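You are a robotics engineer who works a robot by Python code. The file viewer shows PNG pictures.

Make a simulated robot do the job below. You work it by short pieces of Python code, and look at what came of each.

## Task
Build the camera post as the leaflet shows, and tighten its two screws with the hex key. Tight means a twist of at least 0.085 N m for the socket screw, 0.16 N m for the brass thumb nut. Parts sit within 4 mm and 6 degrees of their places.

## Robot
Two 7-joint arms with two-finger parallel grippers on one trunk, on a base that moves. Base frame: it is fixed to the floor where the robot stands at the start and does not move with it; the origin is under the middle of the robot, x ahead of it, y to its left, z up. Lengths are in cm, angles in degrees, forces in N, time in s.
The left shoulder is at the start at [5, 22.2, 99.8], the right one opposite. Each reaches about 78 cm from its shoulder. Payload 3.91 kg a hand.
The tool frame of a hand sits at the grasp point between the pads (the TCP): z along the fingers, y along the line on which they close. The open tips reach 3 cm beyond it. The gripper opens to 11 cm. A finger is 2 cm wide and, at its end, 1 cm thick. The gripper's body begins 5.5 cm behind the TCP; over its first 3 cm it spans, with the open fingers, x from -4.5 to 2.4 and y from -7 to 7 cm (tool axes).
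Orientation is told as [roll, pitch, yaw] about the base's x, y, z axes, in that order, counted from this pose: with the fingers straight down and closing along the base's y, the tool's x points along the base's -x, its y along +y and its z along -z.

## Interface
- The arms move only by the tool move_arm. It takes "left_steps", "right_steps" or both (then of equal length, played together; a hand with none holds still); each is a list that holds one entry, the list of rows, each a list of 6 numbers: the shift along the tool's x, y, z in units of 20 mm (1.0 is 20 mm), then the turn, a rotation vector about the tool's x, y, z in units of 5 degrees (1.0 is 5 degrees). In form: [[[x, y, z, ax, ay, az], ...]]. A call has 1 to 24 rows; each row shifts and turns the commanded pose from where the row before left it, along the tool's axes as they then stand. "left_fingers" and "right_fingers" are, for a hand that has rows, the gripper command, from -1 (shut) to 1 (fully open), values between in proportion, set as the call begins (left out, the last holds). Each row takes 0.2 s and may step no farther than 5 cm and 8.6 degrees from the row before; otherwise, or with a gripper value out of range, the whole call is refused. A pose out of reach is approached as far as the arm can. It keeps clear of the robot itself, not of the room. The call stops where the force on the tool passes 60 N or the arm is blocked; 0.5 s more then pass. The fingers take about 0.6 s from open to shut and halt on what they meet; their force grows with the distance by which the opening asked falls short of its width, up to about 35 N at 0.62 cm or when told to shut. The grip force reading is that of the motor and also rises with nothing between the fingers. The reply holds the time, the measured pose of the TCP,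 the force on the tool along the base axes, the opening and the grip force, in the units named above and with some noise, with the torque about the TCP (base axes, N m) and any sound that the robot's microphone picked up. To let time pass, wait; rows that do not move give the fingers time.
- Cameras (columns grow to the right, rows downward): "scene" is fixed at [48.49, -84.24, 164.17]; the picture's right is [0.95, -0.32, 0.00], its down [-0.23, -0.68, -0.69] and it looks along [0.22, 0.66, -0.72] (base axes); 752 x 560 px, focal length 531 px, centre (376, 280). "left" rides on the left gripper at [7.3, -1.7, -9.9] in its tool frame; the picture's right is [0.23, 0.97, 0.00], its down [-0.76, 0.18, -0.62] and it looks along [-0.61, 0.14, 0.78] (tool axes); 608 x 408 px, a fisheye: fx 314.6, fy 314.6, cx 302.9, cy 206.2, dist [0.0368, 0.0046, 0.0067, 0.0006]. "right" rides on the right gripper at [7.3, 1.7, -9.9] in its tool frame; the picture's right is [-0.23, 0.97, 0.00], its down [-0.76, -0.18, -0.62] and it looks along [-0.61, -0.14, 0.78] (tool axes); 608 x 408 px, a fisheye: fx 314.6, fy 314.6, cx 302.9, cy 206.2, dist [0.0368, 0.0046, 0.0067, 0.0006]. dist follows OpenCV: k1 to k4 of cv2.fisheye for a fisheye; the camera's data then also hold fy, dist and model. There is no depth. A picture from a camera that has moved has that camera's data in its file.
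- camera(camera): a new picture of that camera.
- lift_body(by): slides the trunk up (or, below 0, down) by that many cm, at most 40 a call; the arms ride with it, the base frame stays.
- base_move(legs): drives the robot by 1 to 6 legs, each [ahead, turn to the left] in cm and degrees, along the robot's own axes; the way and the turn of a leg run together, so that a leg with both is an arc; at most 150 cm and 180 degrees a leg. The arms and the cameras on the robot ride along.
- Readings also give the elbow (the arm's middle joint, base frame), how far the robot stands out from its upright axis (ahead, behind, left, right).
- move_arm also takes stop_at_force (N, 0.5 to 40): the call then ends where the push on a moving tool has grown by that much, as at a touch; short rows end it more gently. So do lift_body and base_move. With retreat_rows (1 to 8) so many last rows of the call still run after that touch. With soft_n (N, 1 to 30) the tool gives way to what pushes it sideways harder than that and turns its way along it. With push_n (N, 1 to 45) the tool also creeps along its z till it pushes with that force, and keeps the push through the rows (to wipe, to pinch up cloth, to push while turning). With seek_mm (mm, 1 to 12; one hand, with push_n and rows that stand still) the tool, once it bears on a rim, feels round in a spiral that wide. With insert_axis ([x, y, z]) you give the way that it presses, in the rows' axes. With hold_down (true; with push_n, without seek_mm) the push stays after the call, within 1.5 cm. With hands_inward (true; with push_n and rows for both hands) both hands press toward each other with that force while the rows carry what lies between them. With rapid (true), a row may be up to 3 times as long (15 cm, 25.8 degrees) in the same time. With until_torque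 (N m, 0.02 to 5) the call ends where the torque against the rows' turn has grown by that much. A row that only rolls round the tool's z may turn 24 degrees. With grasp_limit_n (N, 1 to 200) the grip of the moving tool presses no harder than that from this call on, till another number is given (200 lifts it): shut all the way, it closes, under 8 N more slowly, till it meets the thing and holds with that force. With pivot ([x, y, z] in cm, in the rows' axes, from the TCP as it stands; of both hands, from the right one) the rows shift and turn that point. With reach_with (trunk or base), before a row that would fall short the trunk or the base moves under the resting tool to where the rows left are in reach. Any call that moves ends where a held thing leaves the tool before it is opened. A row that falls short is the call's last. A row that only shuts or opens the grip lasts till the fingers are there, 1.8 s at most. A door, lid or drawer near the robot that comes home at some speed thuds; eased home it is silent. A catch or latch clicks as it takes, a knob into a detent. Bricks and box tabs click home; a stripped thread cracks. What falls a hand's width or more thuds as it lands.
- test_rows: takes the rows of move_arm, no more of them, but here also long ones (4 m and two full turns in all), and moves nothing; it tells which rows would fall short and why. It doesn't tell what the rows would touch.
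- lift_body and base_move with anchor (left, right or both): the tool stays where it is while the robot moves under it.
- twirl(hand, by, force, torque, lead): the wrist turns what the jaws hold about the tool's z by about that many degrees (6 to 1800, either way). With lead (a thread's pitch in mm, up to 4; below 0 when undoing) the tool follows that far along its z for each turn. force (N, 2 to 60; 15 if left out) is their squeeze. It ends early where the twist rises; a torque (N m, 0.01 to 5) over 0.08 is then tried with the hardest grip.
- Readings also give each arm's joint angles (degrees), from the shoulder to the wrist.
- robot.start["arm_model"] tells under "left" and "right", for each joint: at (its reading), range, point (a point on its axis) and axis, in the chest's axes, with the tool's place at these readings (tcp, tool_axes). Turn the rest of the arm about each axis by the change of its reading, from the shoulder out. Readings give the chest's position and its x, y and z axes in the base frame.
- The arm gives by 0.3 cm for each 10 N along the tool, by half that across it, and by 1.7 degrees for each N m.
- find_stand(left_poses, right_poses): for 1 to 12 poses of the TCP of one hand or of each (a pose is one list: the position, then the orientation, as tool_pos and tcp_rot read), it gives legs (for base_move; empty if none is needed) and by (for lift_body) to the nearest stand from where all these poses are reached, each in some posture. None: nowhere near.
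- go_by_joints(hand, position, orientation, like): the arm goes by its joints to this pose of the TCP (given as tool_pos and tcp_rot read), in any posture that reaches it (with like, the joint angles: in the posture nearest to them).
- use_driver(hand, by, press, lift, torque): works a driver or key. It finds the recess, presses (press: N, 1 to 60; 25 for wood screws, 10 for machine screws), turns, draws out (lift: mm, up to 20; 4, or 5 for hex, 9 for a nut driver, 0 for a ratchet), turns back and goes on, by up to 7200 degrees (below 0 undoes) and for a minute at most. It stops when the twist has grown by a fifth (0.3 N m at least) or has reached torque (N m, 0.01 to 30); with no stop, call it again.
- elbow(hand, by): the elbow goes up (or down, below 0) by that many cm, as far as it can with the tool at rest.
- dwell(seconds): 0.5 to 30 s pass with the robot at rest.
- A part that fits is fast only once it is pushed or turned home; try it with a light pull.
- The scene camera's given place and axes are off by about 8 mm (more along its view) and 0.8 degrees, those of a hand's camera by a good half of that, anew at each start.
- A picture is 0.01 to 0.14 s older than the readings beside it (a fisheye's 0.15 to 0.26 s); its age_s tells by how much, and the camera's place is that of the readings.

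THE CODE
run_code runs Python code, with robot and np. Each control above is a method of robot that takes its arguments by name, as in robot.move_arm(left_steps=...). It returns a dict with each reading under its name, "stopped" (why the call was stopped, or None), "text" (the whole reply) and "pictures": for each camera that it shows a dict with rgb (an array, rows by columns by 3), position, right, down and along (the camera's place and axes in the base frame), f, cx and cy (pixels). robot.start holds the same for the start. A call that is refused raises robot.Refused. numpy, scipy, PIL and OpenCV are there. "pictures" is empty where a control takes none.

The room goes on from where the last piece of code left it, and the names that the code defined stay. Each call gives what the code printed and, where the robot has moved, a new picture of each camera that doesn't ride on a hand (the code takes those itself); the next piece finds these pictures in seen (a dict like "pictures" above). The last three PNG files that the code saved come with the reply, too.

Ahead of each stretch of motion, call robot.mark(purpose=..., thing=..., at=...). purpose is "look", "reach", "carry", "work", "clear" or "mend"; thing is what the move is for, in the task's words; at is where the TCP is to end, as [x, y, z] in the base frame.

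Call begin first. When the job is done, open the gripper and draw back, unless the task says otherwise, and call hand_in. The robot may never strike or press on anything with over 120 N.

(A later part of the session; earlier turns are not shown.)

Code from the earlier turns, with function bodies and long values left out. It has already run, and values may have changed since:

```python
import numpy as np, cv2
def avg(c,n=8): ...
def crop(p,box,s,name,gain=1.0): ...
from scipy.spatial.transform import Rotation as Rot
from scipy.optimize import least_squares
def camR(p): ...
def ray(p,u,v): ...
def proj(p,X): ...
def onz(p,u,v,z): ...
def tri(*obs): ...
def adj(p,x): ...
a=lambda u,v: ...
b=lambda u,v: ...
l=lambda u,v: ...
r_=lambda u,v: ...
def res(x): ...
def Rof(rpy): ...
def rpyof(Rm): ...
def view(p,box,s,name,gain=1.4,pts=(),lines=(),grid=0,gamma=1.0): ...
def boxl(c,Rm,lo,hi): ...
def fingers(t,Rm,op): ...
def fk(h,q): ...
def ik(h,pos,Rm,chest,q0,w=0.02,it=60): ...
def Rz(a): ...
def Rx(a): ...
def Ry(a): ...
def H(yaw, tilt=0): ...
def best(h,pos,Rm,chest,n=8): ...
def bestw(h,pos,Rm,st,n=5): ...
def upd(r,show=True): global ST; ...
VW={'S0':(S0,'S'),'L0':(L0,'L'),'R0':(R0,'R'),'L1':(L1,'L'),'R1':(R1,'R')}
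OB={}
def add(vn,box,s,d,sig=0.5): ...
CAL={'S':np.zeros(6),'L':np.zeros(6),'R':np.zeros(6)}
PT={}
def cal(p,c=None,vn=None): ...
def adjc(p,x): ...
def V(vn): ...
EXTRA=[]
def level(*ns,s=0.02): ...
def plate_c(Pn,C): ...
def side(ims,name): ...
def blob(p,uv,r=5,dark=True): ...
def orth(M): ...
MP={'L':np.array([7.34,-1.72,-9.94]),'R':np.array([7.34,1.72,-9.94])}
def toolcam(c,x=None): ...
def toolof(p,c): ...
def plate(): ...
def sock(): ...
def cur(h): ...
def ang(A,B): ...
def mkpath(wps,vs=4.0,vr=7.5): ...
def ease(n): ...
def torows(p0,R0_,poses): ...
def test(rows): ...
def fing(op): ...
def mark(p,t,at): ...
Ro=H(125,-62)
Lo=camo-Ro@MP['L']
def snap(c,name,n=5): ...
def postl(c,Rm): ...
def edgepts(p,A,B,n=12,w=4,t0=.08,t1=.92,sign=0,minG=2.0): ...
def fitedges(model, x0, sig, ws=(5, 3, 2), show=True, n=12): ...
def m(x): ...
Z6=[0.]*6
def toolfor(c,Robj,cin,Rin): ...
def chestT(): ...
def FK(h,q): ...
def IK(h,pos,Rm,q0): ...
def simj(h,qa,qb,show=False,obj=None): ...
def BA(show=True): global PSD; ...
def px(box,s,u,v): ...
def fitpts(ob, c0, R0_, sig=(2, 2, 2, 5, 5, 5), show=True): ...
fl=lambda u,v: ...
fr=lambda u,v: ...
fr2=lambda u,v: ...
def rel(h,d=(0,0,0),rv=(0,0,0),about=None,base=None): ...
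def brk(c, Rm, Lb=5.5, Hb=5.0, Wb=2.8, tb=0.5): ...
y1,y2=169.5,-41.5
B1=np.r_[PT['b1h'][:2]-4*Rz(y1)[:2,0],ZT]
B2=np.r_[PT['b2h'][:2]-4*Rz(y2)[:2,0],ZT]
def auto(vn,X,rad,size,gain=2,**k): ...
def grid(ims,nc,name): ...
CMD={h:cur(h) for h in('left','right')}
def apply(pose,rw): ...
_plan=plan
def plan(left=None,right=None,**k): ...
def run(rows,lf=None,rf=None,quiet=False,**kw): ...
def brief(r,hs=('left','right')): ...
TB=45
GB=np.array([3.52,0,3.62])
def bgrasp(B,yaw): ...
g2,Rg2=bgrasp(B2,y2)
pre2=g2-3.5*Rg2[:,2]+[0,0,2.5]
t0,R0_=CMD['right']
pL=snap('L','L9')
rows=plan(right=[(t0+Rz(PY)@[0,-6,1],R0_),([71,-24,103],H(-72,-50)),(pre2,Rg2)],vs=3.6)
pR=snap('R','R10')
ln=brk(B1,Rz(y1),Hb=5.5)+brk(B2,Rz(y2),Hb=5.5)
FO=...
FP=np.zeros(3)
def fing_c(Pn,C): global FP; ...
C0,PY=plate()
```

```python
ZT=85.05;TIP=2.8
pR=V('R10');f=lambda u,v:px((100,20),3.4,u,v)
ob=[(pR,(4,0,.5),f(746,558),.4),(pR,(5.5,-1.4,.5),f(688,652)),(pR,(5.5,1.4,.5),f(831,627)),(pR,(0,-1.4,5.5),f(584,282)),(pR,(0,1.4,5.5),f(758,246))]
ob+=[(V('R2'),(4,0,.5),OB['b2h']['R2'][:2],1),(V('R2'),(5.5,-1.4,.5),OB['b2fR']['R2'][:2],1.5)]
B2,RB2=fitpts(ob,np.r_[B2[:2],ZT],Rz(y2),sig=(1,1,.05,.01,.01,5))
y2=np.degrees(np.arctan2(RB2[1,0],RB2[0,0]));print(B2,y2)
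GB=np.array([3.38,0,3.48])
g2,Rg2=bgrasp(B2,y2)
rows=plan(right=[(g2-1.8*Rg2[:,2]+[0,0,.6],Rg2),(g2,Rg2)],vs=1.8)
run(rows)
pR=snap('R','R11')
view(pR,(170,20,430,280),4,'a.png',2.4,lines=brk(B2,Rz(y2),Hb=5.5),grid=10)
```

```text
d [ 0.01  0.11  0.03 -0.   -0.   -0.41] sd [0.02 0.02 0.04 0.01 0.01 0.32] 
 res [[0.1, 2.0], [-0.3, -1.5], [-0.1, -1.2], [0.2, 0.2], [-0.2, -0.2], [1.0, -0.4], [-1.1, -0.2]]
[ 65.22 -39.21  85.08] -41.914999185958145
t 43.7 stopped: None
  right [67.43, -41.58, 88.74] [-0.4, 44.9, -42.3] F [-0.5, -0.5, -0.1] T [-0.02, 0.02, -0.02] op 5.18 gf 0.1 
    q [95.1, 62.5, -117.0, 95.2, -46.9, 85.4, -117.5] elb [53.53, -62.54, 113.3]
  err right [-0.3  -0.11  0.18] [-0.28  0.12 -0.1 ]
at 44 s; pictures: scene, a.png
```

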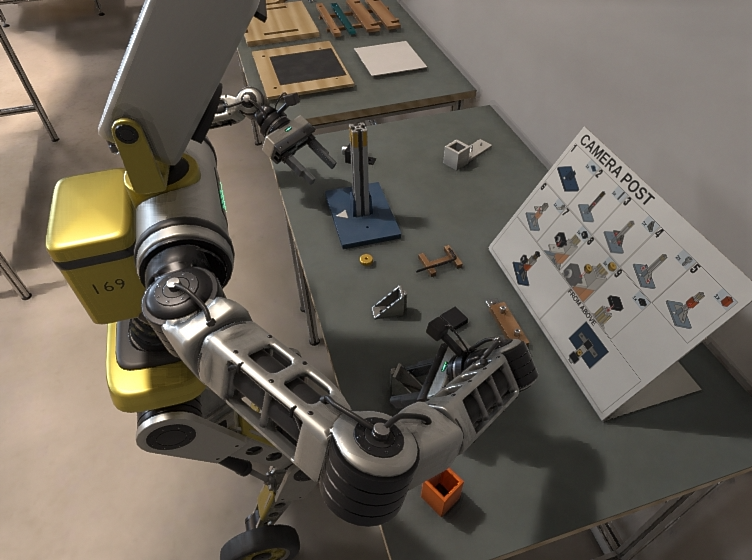

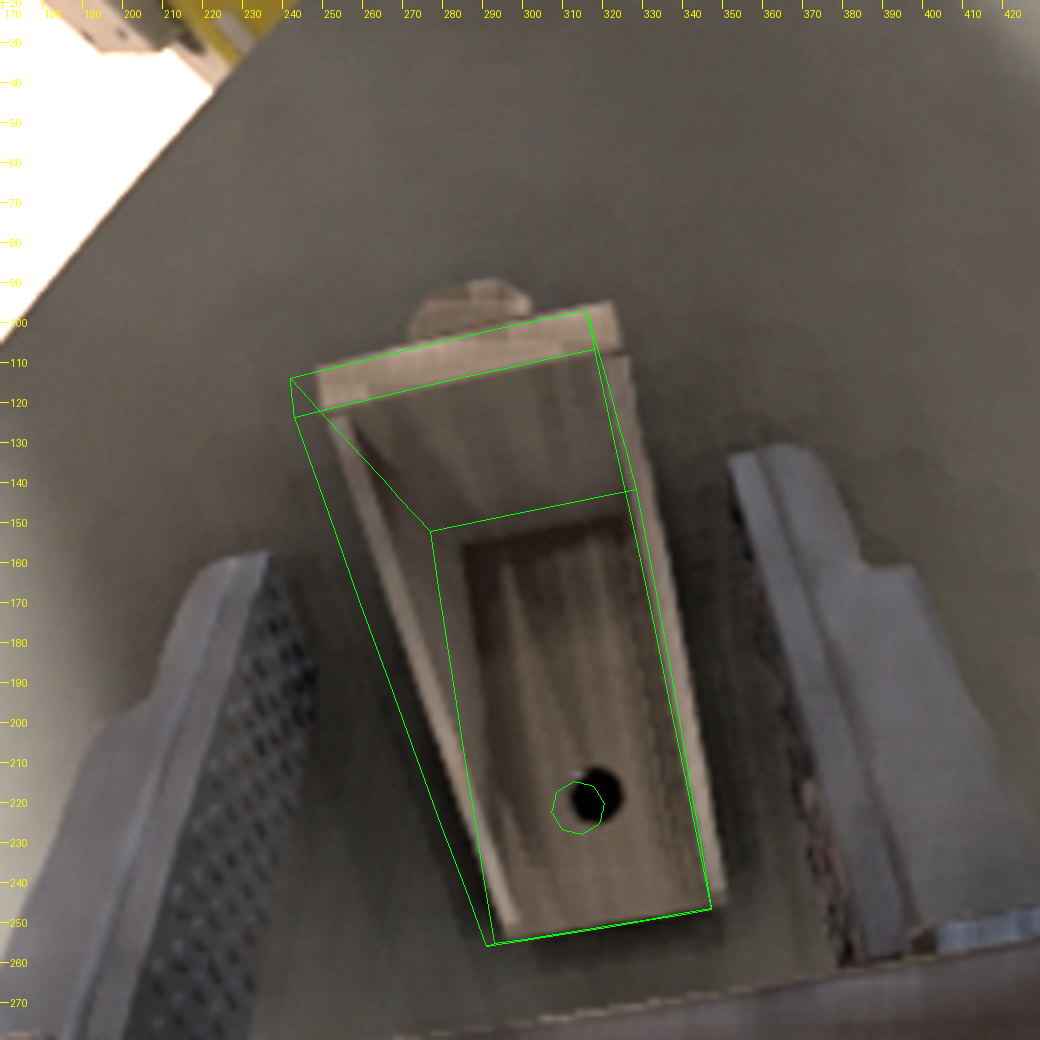

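```python
def tcam(vn):
    c=VW[vn][1]; p=toolcam(c); p['rgb']=VW[vn][0]['rgb'];p['f32']=VW[vn][0]['f32']; return p
Rbt0=H(0,-TB).T; cbt0=-Rbt0@GB   # bracket frame in the tool
pT=tcam('R11');f=lambda u,v:px((170,20),4,u,v)
ob=[(pT,(4,0,.5),f(597,796),.4),(pT,(5.5,-1.4,.5),f(503,941)),(pT,(5.5,1.4,.5),f(727,903)),(pT,(0,-1.4,5.5),f(314,368)),(pT,(0,1.4,5.5),f(612,301))]
cbt,Rbt=fitpts(ob,cbt0,Rbt0,sig=(1,1,1,1,.3,1));print(cbt0,cbt)
dy=(cbt+Rbt@[2,0,2])[1]
r=run({'right':[[0,dy/2,0,0,0,0],Z6,Z6,Z6]},rf=0)
pR=snap('R','R12');pT=tcam('R12')
view(pT,(220,70,380,280),5.5,'a.png',2.4,lines=brk(cbt*[1,0,1],Rbt0,Hb=5.5),grid=10)
```

```text
d [-0.19  0.42  0.11 -0.29  0.07 -0.11] sd [0.04 0.05 0.05 0.7  0.28 0.18] 
 res [[-0.8, 2.1], [0.4, -1.5], [0.6, -0.5], [0.1, -0.2], [-0.1, -0.2]]
[-0.07  0.    4.85] [-0.26  0.42  4.96]
t 44.6 stopped: None
  right [67.78, -41.26, 88.85] [-0.4, 44.9, -42.3] F [-0.6, -0.6, -0.4] T [0.05, 0.01, 0.01] op 2.71 gf 35.3 
    q [95.0, 61.8, -116.8, 94.7, -46.7, 85.5, -117.2] elb [53.87, -62.2, 113.18]
  err right [-0.22 -0.09  0.29] [-0.28  0.12 -0.1 ]
at 45 s; pictures: scene, a.png
```

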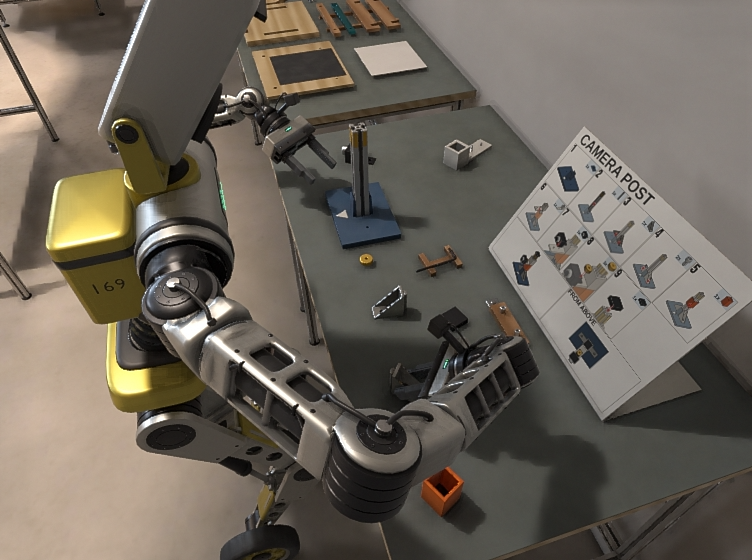

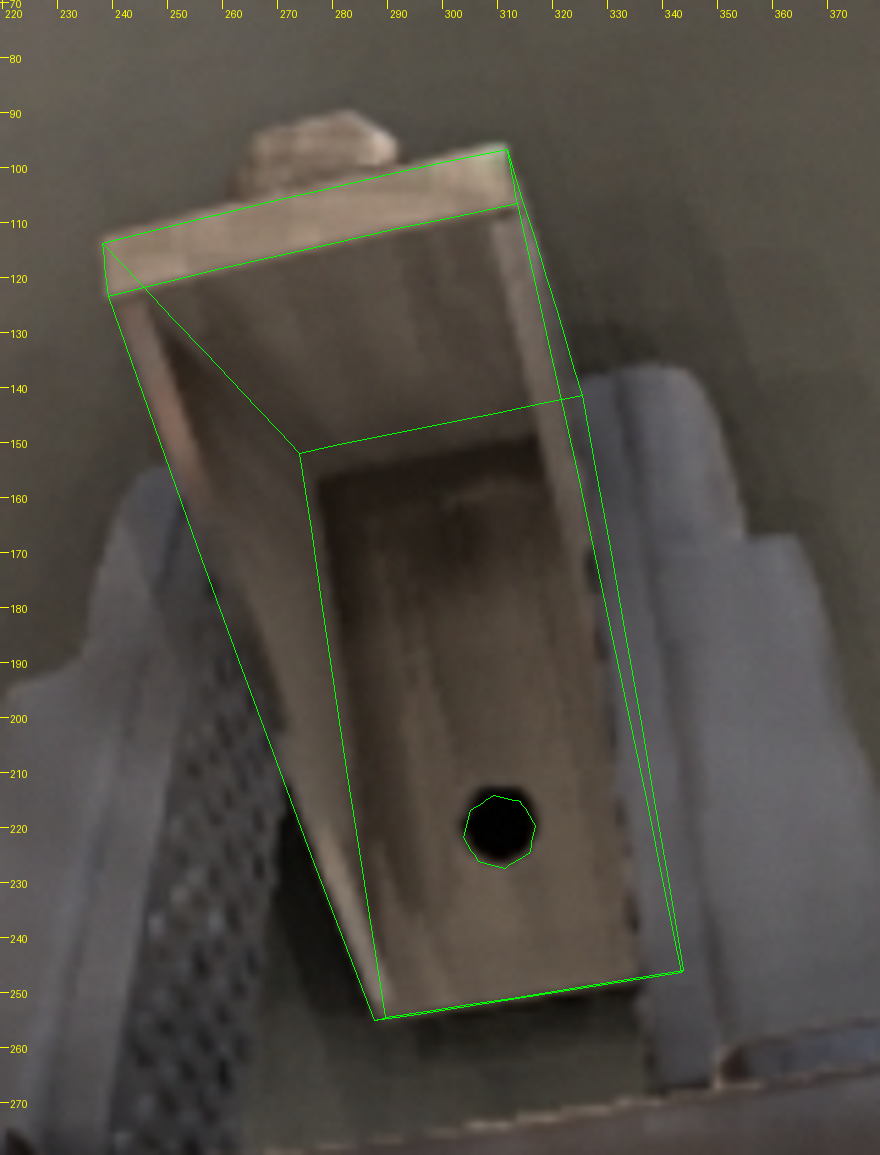

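```python
f=lambda u,v:px((220,70),5.5,u,v)
ob=[(pT,(3.95,0,.5),f(499,825),.4),(pT,(5.5,-1.4,.5),f(378,1020)),(pT,(0,-1.4,5.5),f(101,238)),(pT,(0,1.4,5.5),f(506,143))]
cb2,Rb2=fitpts(ob,cbt*[1,0,1],Rbt0,sig=(.1,.05,.1,.1,.3,.1));print(cb2)
PTOP=np.r_[C0[:2],107.8]
def bplace(sgn,z,cin,Rin,gap=0.05): 
    yaw=PY+90*sgn; return toolfor(np.r_[C0[:2],z]+Rz(yaw)@[1.5+gap,0,0],Rz(yaw),cin,Rin)
tB,RB=bplace(-1,108.6,cb2,Rb2)
Ro=H(118,-70); camo=PTOP+Rz(118)@[15.5,0,12.0]; Lo=camo-Ro@MP['L'];print(tB,Lo)
t0,R0_=CMD['right']
rows=plan(right=[(t0+[.3,.5,4],R0_),([71,-22,106],H(-70,-45)),(tB+[-.2,-4,1.2],RB),(tB,RB)],left=[(Lo+[-2,2.5,-6],H(121,-66)),(Lo,Ro)],vs=3.8)
test(rows)
g1,Rg1=bgrasp(np.r_[PT['b1h'][:2]-3.95*Rz(y1)[:2,0],ZT],y1)
ws=[(Lo,Ro),([66,5,116],H(140,-50)),([64,-12,110],H(160,-45)),(g1+[-3,0,6],Rg1),(g1,Rg1)]
test(plan(left=ws,vs=5,vr=8))
```

```text
d [ 0.04  0.01 -0.02  0.01 -0.08 -0.03] sd [0.04 0.01 0.04 0.1  0.25 0.09] 
 res [[0.1, -0.2], [-1.1, -0.1], [0.1, 0.1], [0.4, 0.2]]
[-0.23  0.01  4.94]
[ 72.71   0.41 112.25] [ 67.43  12.13 109.5 ]
{'left': 15, 'right': 15} every row is in reach
{'left': 17} left hand would fall short: row 8, 9, 10, 11, 12, 13, 14, 15, 16, 17 (row 8: joint 4 at its end (1 is at the shoulder); short by 3.0 cm and 5.0 degrees; another posture of the arm reaches the last pose; with reach_with the robot looks for a place from which the rows are in reach)
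at 45 s; pictures: scene
```

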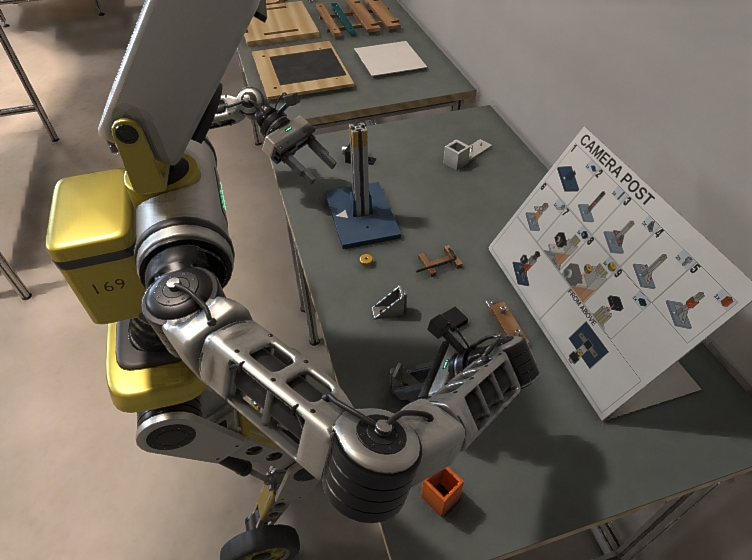

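```python
mark('carry','bracket',tB)
run(rows)
pL=snap('L','L13');pR=snap('R','R13')
tn,Rn=toolof(VW['R13'][0],'R');print(tn,rpyof(Rn))
ln=brk(tn+Rn@cb2,Rn@Rb2,Hb=5.5)+postl(PTOP-[0,0,11],Rz(PY))
view(pL,(150,0,450,270),4,'a.png',1.5,lines=ln,grid=10,pts=list(PT.values()));view(pR,(130,20,480,290),3.6,'b.png',1.6,lines=ln,grid=10,pts=list(PT.values()))
```

```text
t 48.1 stopped: None
  left [67.48, 12.33, 109.53] [0.5, 70.2, 118.6] F [-0.6, -0.3, -1.0] T [0.03, -0.03, 0.0] op 6.02 gf 0.1 
    q [140.4, 114.5, -120.3, 130.2, -48.5, 59.8, -43.1] elb [33.93, 35.34, 103.66]
  right [72.84, 0.46, 112.43] [-0.3, 44.9, -93.8] F [-0.2, -0.5, -0.8] T [-0.03, 0.02, -0.03] op 2.71 gf 34.9 
    q [128.8, 8.8, -109.7, 94.2, -34.7, 34.4, -23.4] elb [62.49, -39.92, 130.97]
  err left [0.05 0.2  0.03] [-0.26  0.06  0.13]
  err right [0.13 0.05 0.18] [-0.17  0.2  -0.05]
[ 72.82   0.42 112.5 ] [ -0.17  45.02 -93.62]
at 48 s; pictures: scene, a.png, b.png
```

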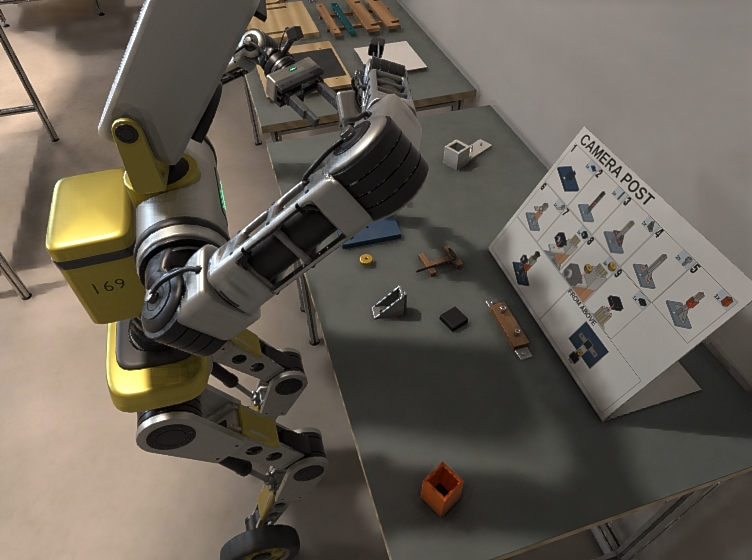

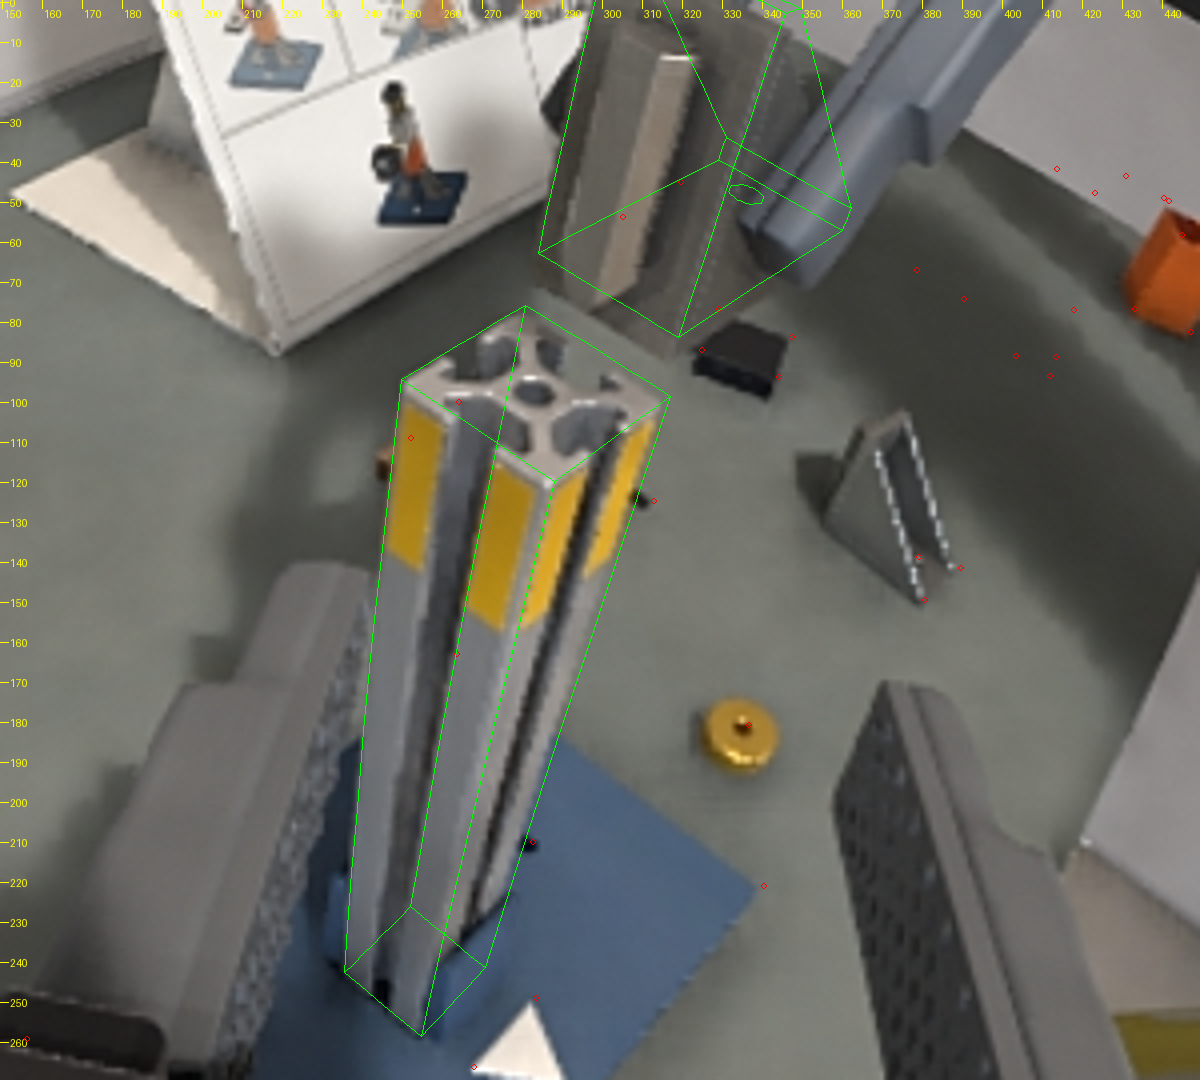

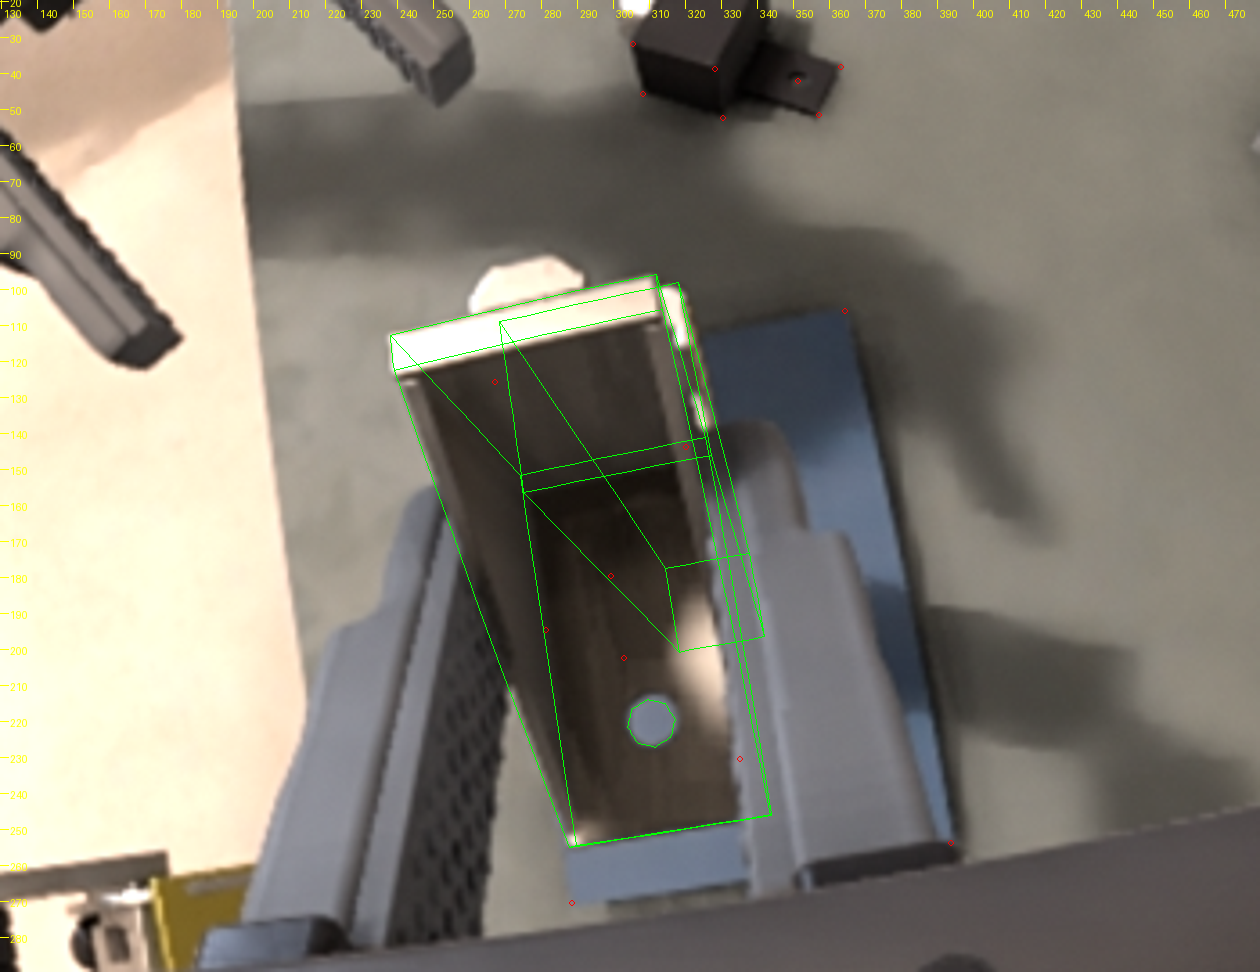

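```python
view(pL,(240,0,360,130),9,'a.png',2.3,grid=10,gamma=.9)
view(pR,(230,80,350,170),9,'b.png',1.0,grid=10)
```

```text
at 48 s; pictures: a.png, b.png
```

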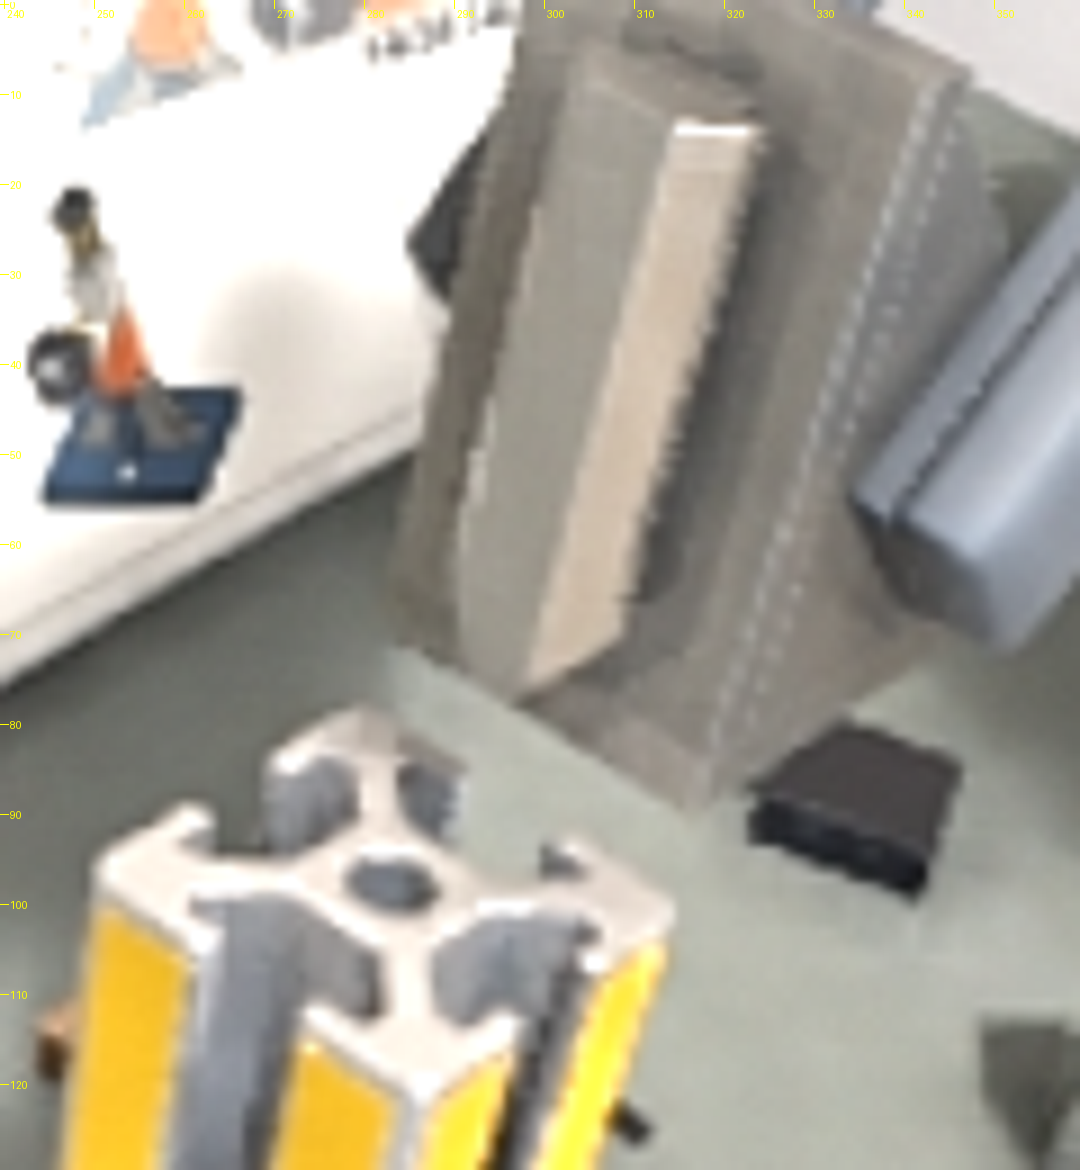

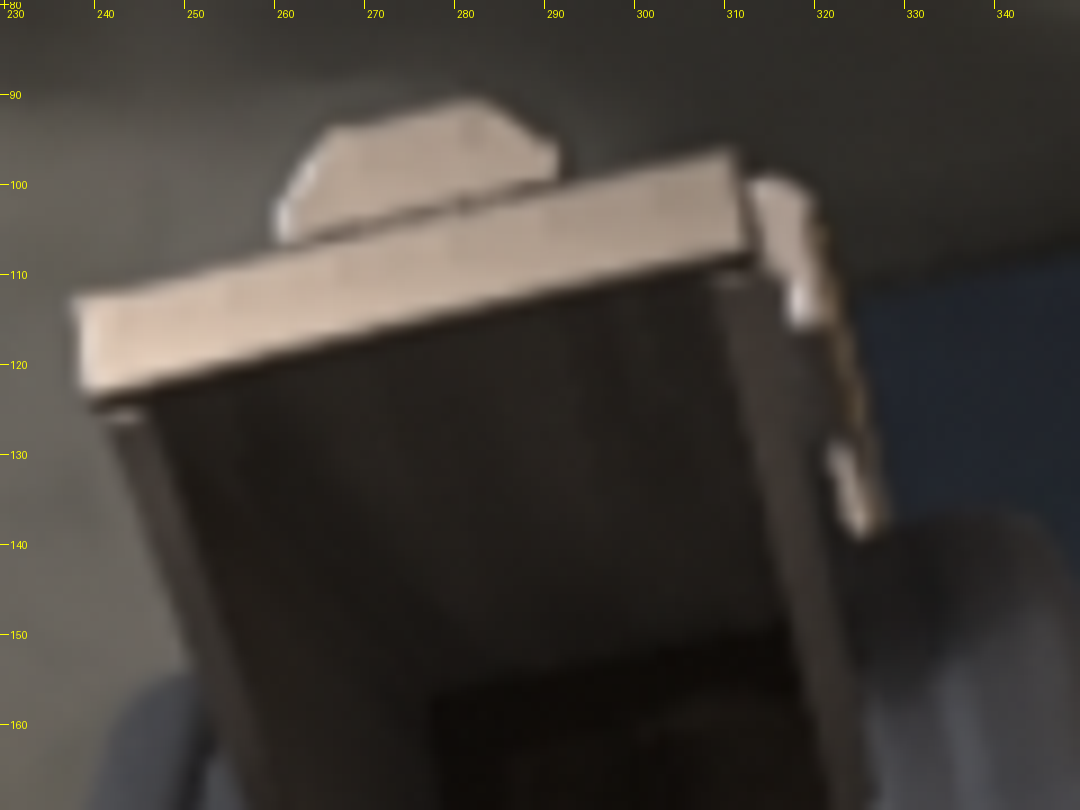

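```python
def joint(views,objs,ob,vs=(.12,.12,.12,.15,.15,.15),show=True):
    # views: names; objs: name->(c,R,sig6); ob: (view,obj or None,point,uv,sigma)
    on=list(objs);nv=len(views);base={v:cal(VW[v][0],VW[v][1]) for v in views}
    def un(x):
        cs={v:adjc(base[v],x[6*i:6*i+6]) for i,v in enumerate(views)}
        os_={o:(np.array(objs[o][0],float)+x[6*(nv+i):6*(nv+i)+3],Rot.from_rotvec(x[6*(nv+i)+3:6*(nv+i)+6],degrees=True).as_matrix()@objs[o][1]) for i,o in enumerate(on)}
        return cs,os_
    sg=np.concatenate([np.array(vs)*(.3 if VW[v][1]=='S' else 1) for v in views]+[objs[o][2] for o in on])
    def res(x):
        cs,os_=un(x);r=[]
        for v,o,X,uv,s in ob:
            X=np.array(X,float); X=X if o is None else os_[o][0]+os_[o][1]@X
            r.append((proj(cs[v],X)-uv)/s)
        return np.r_[np.concatenate(r),x/sg]
    s=least_squares(res,np.zeros(len(sg)),loss='soft_l1',f_scale=2)
    cs,os_=un(s.x); cov=np.linalg.inv(s.jac.T@s.jac)
    if show:
        for i,n in enumerate(views+on): print(n,s.x[6*i:6*i+6])
        e=s.fun[:2*len(ob)].reshape(-1,2);print('res',[(o[0],o[1],np.round(x,1).tolist()) for o,x in zip(ob,e) if np.linalg.norm(x)>1.5],'rms',e.std().round(2))
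        if len(on)>1:
            A=np.zeros((3,len(sg)));A[:,6*nv:6*nv+3]=-np.eye(3);A[:,6*nv+6:6*nv+9]=np.eye(3);print('sd rel',np.sqrt(np.diag(A@cov@A.T)))
    return cs,os_
def inhand(vn,obj,cin,Rin,pts,s=.4):
    pT=toolcam(VW[vn][1]); return [(vn,obj,X,proj(pT,cin+Rin@np.array(X,float)),s) for X in pts]
BP=[(0,-1.4,5.5),(0,1.4,5.5),(5.5,-1.4,.5),(3.95,0,.5),(0,1.4,0),(0,-1.4,0),(5.5,1.4,.5)]
fl=lambda u,v:px((240,0),9,u,v);fr=lambda u,v:px((230,80),9,u,v);fl2=lambda u,v:px((150,0),4,u,v);fr2=lambda u,v:px((130,20),3.6,u,v)
e=1.44
ob=[('L13','post',(0,0,0),fl(391,884),.3),('L13','post',(-e,e,0),fl(420,1098),.7),('L13','post',(e,e,0),fl(97,880),.7),('L13','post',(-e,-e,0),fl(676,915),.7),('L13','post',(e,-e,0),fl(358,708),.7),
('L13','b',(0,1.4,0),fl(383,637),.5),('L13','b',(0,-1.4,0),fl(700,815),.5),('L13','b',(0,-1.4,5.5),fl(935,85),1),('L13','b',Rb2.T@(np.array([1,-1.4,TIP])-cb2),fl(850,497),.7),
('R13','post',(1.47,.41,0),fr(810,327),.7),('R13','post',(1.47,-.41,0),fr(846,440),.7),('R13','post',(e,e,0),fr(800,183),.7),
('L13',None,PT['nut'],fl2(742,727),.6),('L13',None,PT['hR'],fl2(529,846),.6),('L13',None,PT['cFR'],fl2(759,891),.6),('L13',None,PT['triR'],fl2(531,1001),.6),('L13',None,PT['triL'],fl2(467,1074),.6),
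('R13',None,PT['cBL'],fr2(847,308),.6),('R13',None,PT['camh'],fr2(800,78),.6),('R13',None,PT['tabA'],fr2(819,108),1)]+inhand('R13','b',cb2,Rb2,BP)
cs,os_=joint(['L13','R13'],{'post':(PTOP,Rz(PY),[.3,.3,.2,.2,.2,.5]),'b':(tn+Rn@cb2,Rn@Rb2,[1,1,1,1,1,1])},ob)
def relp(a_,b_): return a_[1].T@(b_[0]-a_[0]),Rot.from_matrix(a_[1].T@b_[1]).as_euler('xyz',degrees=True)
print(relp(os_['post'],os_['b']),os_['post'][0])
ln=brk(*os_['b'],Hb=5.5)+postl(os_['post'][0]-[0,0,11],os_['post'][1])
side([view(cs['L13'],(240,0,360,130),6,None,2.3,lines=ln),view(cs['R13'],(230,80,350,170),6,None,1.0,lines=ln)],'a.png')
for nm,uv in dict(tongueTopA=(675,128),tongueTopB=(765,132),tongueBotA=(520,700),tongueBotB=(625,635)).items():
    o,d=ray(cs['L13'],*fl(*uv));c,Rm=os_['b'];o=Rm.T@(o-c);d=Rm.T@d
    print(nm,[o+d*(xx-o[0])/d[0] for xx in(-.4,-.55,-.75)])
```

```text
L13 [ 0.09 -0.14  0.03  0.01  0.1   0.  ]
R13 [-0.06 -0.03  0.22 -0.05  0.    0.04]
post [-0.03 -0.06 -0.02 -0.03 -0.   -0.13]
b [-0.1   0.06 -0.24 -0.16  0.19  0.14]
res [('L13', 'post', [0.4, 1.7]), ('L13', 'b', [-0.1, -3.2]), ('R13', 'post', [2.9, -0.9])] rms 0.83
sd rel [0.02 0.03 0.04]
(array([ 0.03, -1.43,  0.82]), array([ -0.28,  -0.2 , -89.69])) [ 72.99   5.23 107.78]
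tongueTopA [array([-0.4 , -0.1 ,  4.72]), array([-0.55, -0.18,  4.8 ]), array([-0.75, -0.29,  4.9 ])]
tongueTopB [array([-0.4 , -0.67,  4.97]), array([-0.55, -0.74,  5.04]), array([-0.75, -0.85,  5.13])]
tongueBotA [array([-0.4 , -0.06,  0.36]), array([-0.55, -0.15,  0.48]), array([-0.75, -0.26,  0.64])]
tongueBotB [array([-0.4 , -0.7 ,  1.29]), array([-0.55, -0.78,  1.4 ]), array([-0.75, -0.88,  1.55])]
at 48 s; pictures: a.png
```

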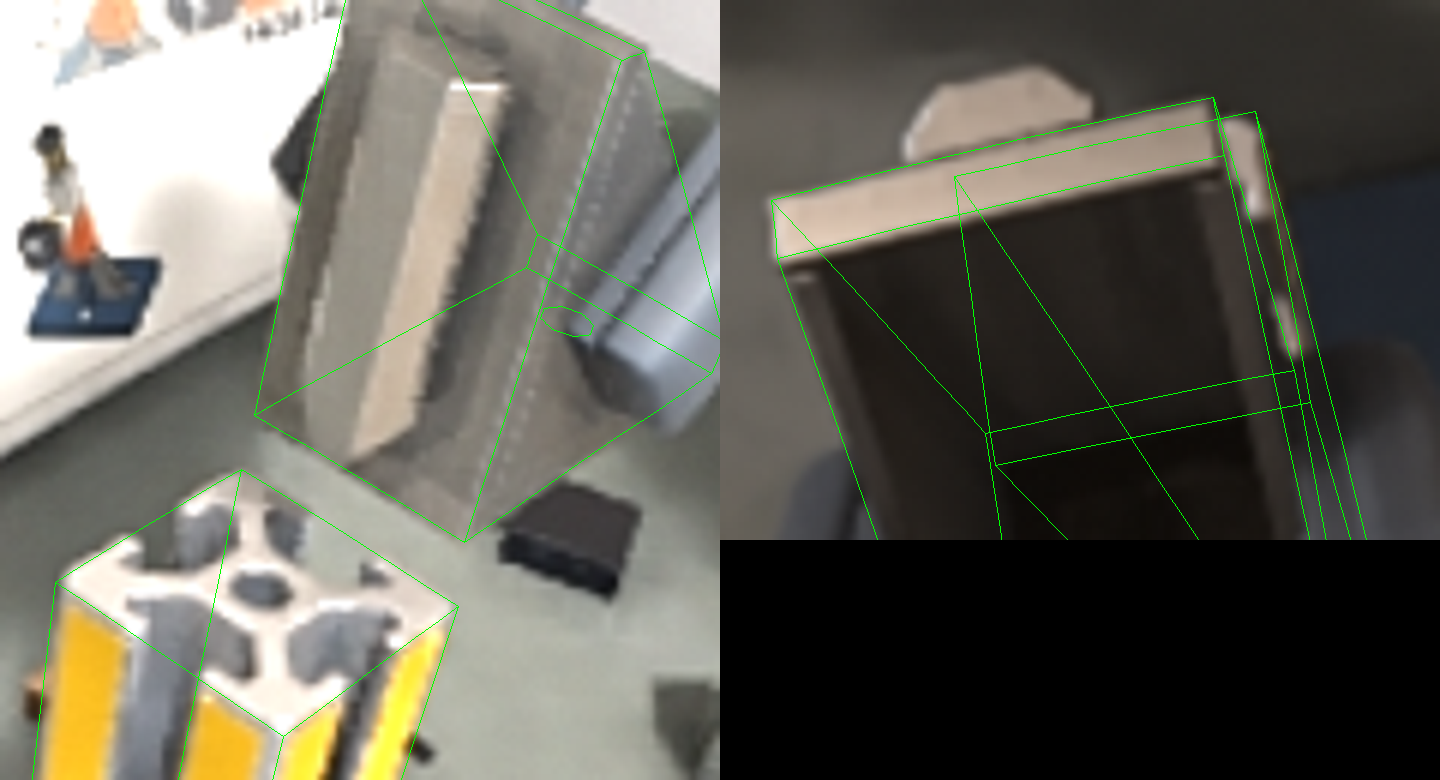

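```python
def path(h,poses): return {h:torows(*CMD[h],poses)}
def down(h,d,depth,step=.5,rv=(0,0,0),about=None,first=.15):
    w=rel(h,np.array(d,float)+[0,0,-first],rv,about,base=CMD[h]); n=int(np.ceil((depth-first)/step))
    return path(h,[w]+[(w[0]+[0,0,-(depth-first)*k/n],w[1]) for k in range(1,n+1)])
mark('carry','bracket',CMD['right'][0]+[0,0,-22.1])
r=run(down('right',Rz(PY)@[-.03,-.13,0],4.0,.4,(0.2,.1,-.2),os_['b'][0]),stop_at_force=6)
pL=snap('L','L14');pR=snap('R','R14')
side([view(pL,(220,20,370,190),5,None,2.0),view(pR,(220,70,370,240),5,None,1.3)],'a.png')
```

```text
t 50.7 stopped: None
  right [72.69, 0.41, 108.58] [-0.2, 44.9, -94.2] F [-0.3, -0.2, -0.7] T [-0.03, 0.02, -0.01] op 2.72 gf 34.9 
    q [127.1, 8.0, -113.8, 97.7, -36.1, 27.9, -23.7] elb [62.85, -39.48, 130.18]
  err right [0.03 0.14 0.35] [-0.37  0.04 -0.32]
at 51 s; pictures: scene, a.png
```

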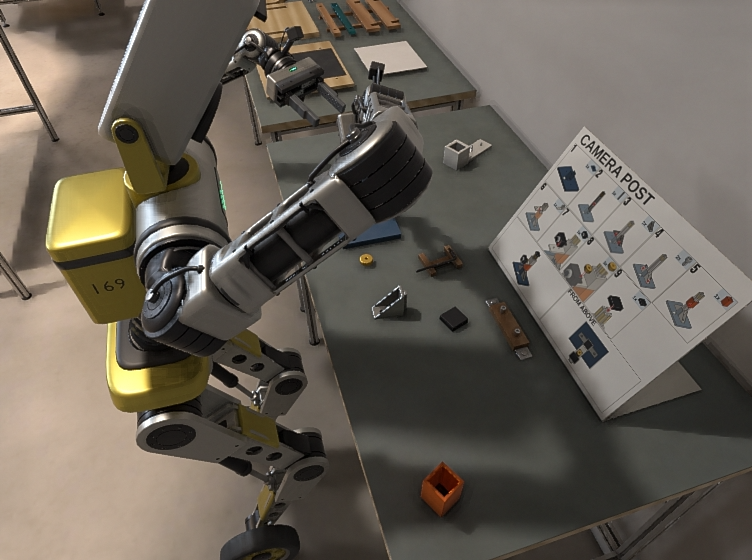

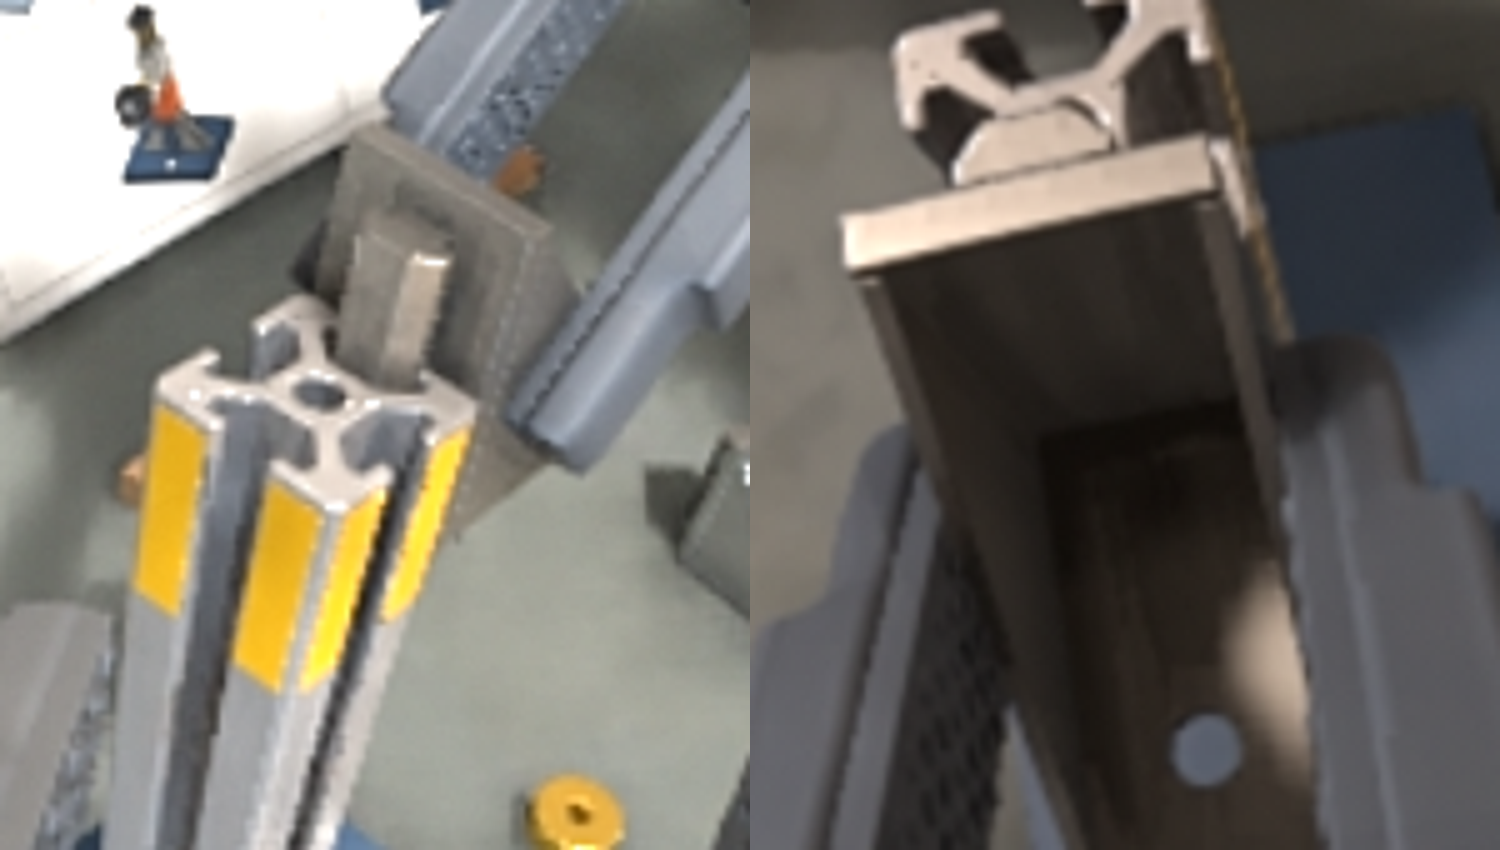

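```python
rows=down('right',(0,0,0),17.2,.8,first=.4)
test(rows)
r=run(rows,soft_n=4,stop_at_force=10)
pR=snap('R','R15');pL=snap('L','L15')
side([view(pL,(180,60,360,290),4,None,2.0),view(pR,(180,40,420,290),3.7,None,2.0)],'a.png')
```

```text
{'right': 22} every row is in reach
t 58.1 stopped: None
  right [72.61, 0.15, 91.35] [-0.2, 45.3, -94.2] F [1.0, 2.7, 1.4] T [0.16, -0.06, 0.05] op 2.72 gf 35.3 
    q [111.2, 0.2, -128.9, 98.7, -45.6, 6.0, -26.1] elb [67.03, -35.9, 122.5]
  err right [0. 0. 0.] [0. 0. 0.]
at 58 s; pictures: scene, a.png
```

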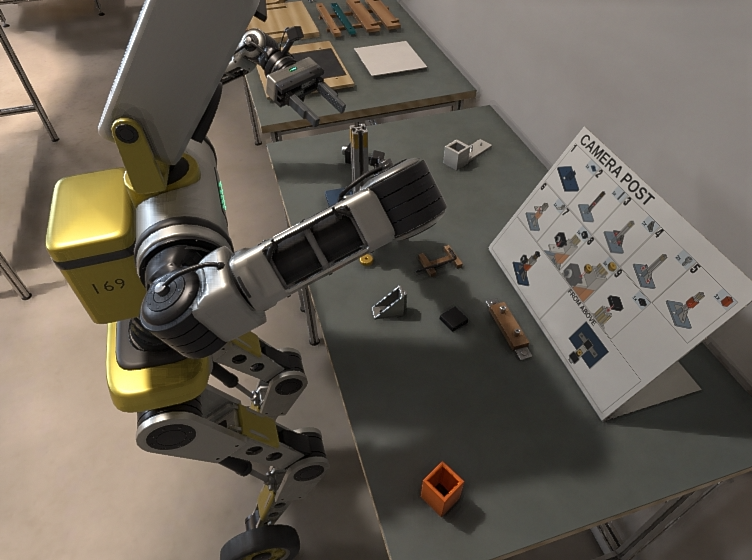

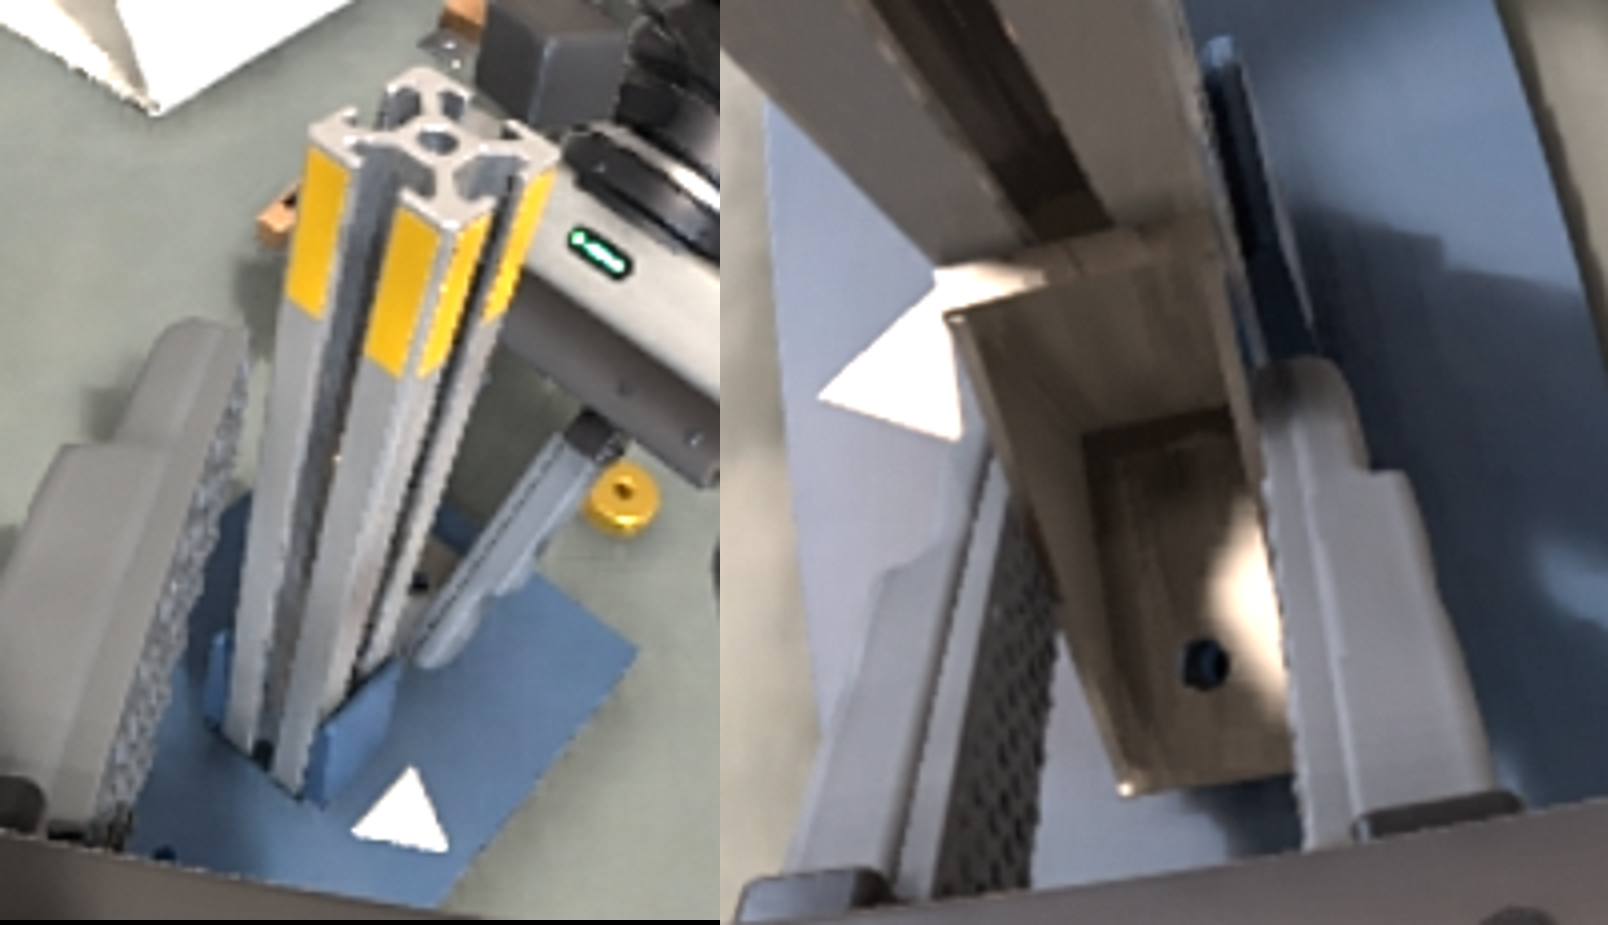

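```python
r=run(down('right',(.05,.14,0),1.7,.25,(.2,0,.3),first=.2),stop_at_force=8)
pR=snap('R','R16');pL=snap('L','L16')
side([view(pL,(180,60,360,290),4,None,2.0),view(pR,(240,170,360,290),7,None,2.6,grid=10)],'a.png')
```

```text
t 59.9 stopped: stopped in row 6 (right hand): the force on the tool changed by as much as was asked; the commanded pose now lies on the row's line, as far along as the tool got
  right [72.73, 0.25, 90.39] [-0.2, 45.2, -93.7] F [0.5, -0.2, 0.6] T [-0.04, 0.02, 0.0] op 2.72 gf 35.0 
    q [109.5, -0.1, -129.0, 97.7, -46.3, 6.1, -27.0] elb [67.17, -35.76, 121.65]
  err right [0. 0. 0.] [0. 0. 0.]
at 60 s; pictures: scene, a.png
```

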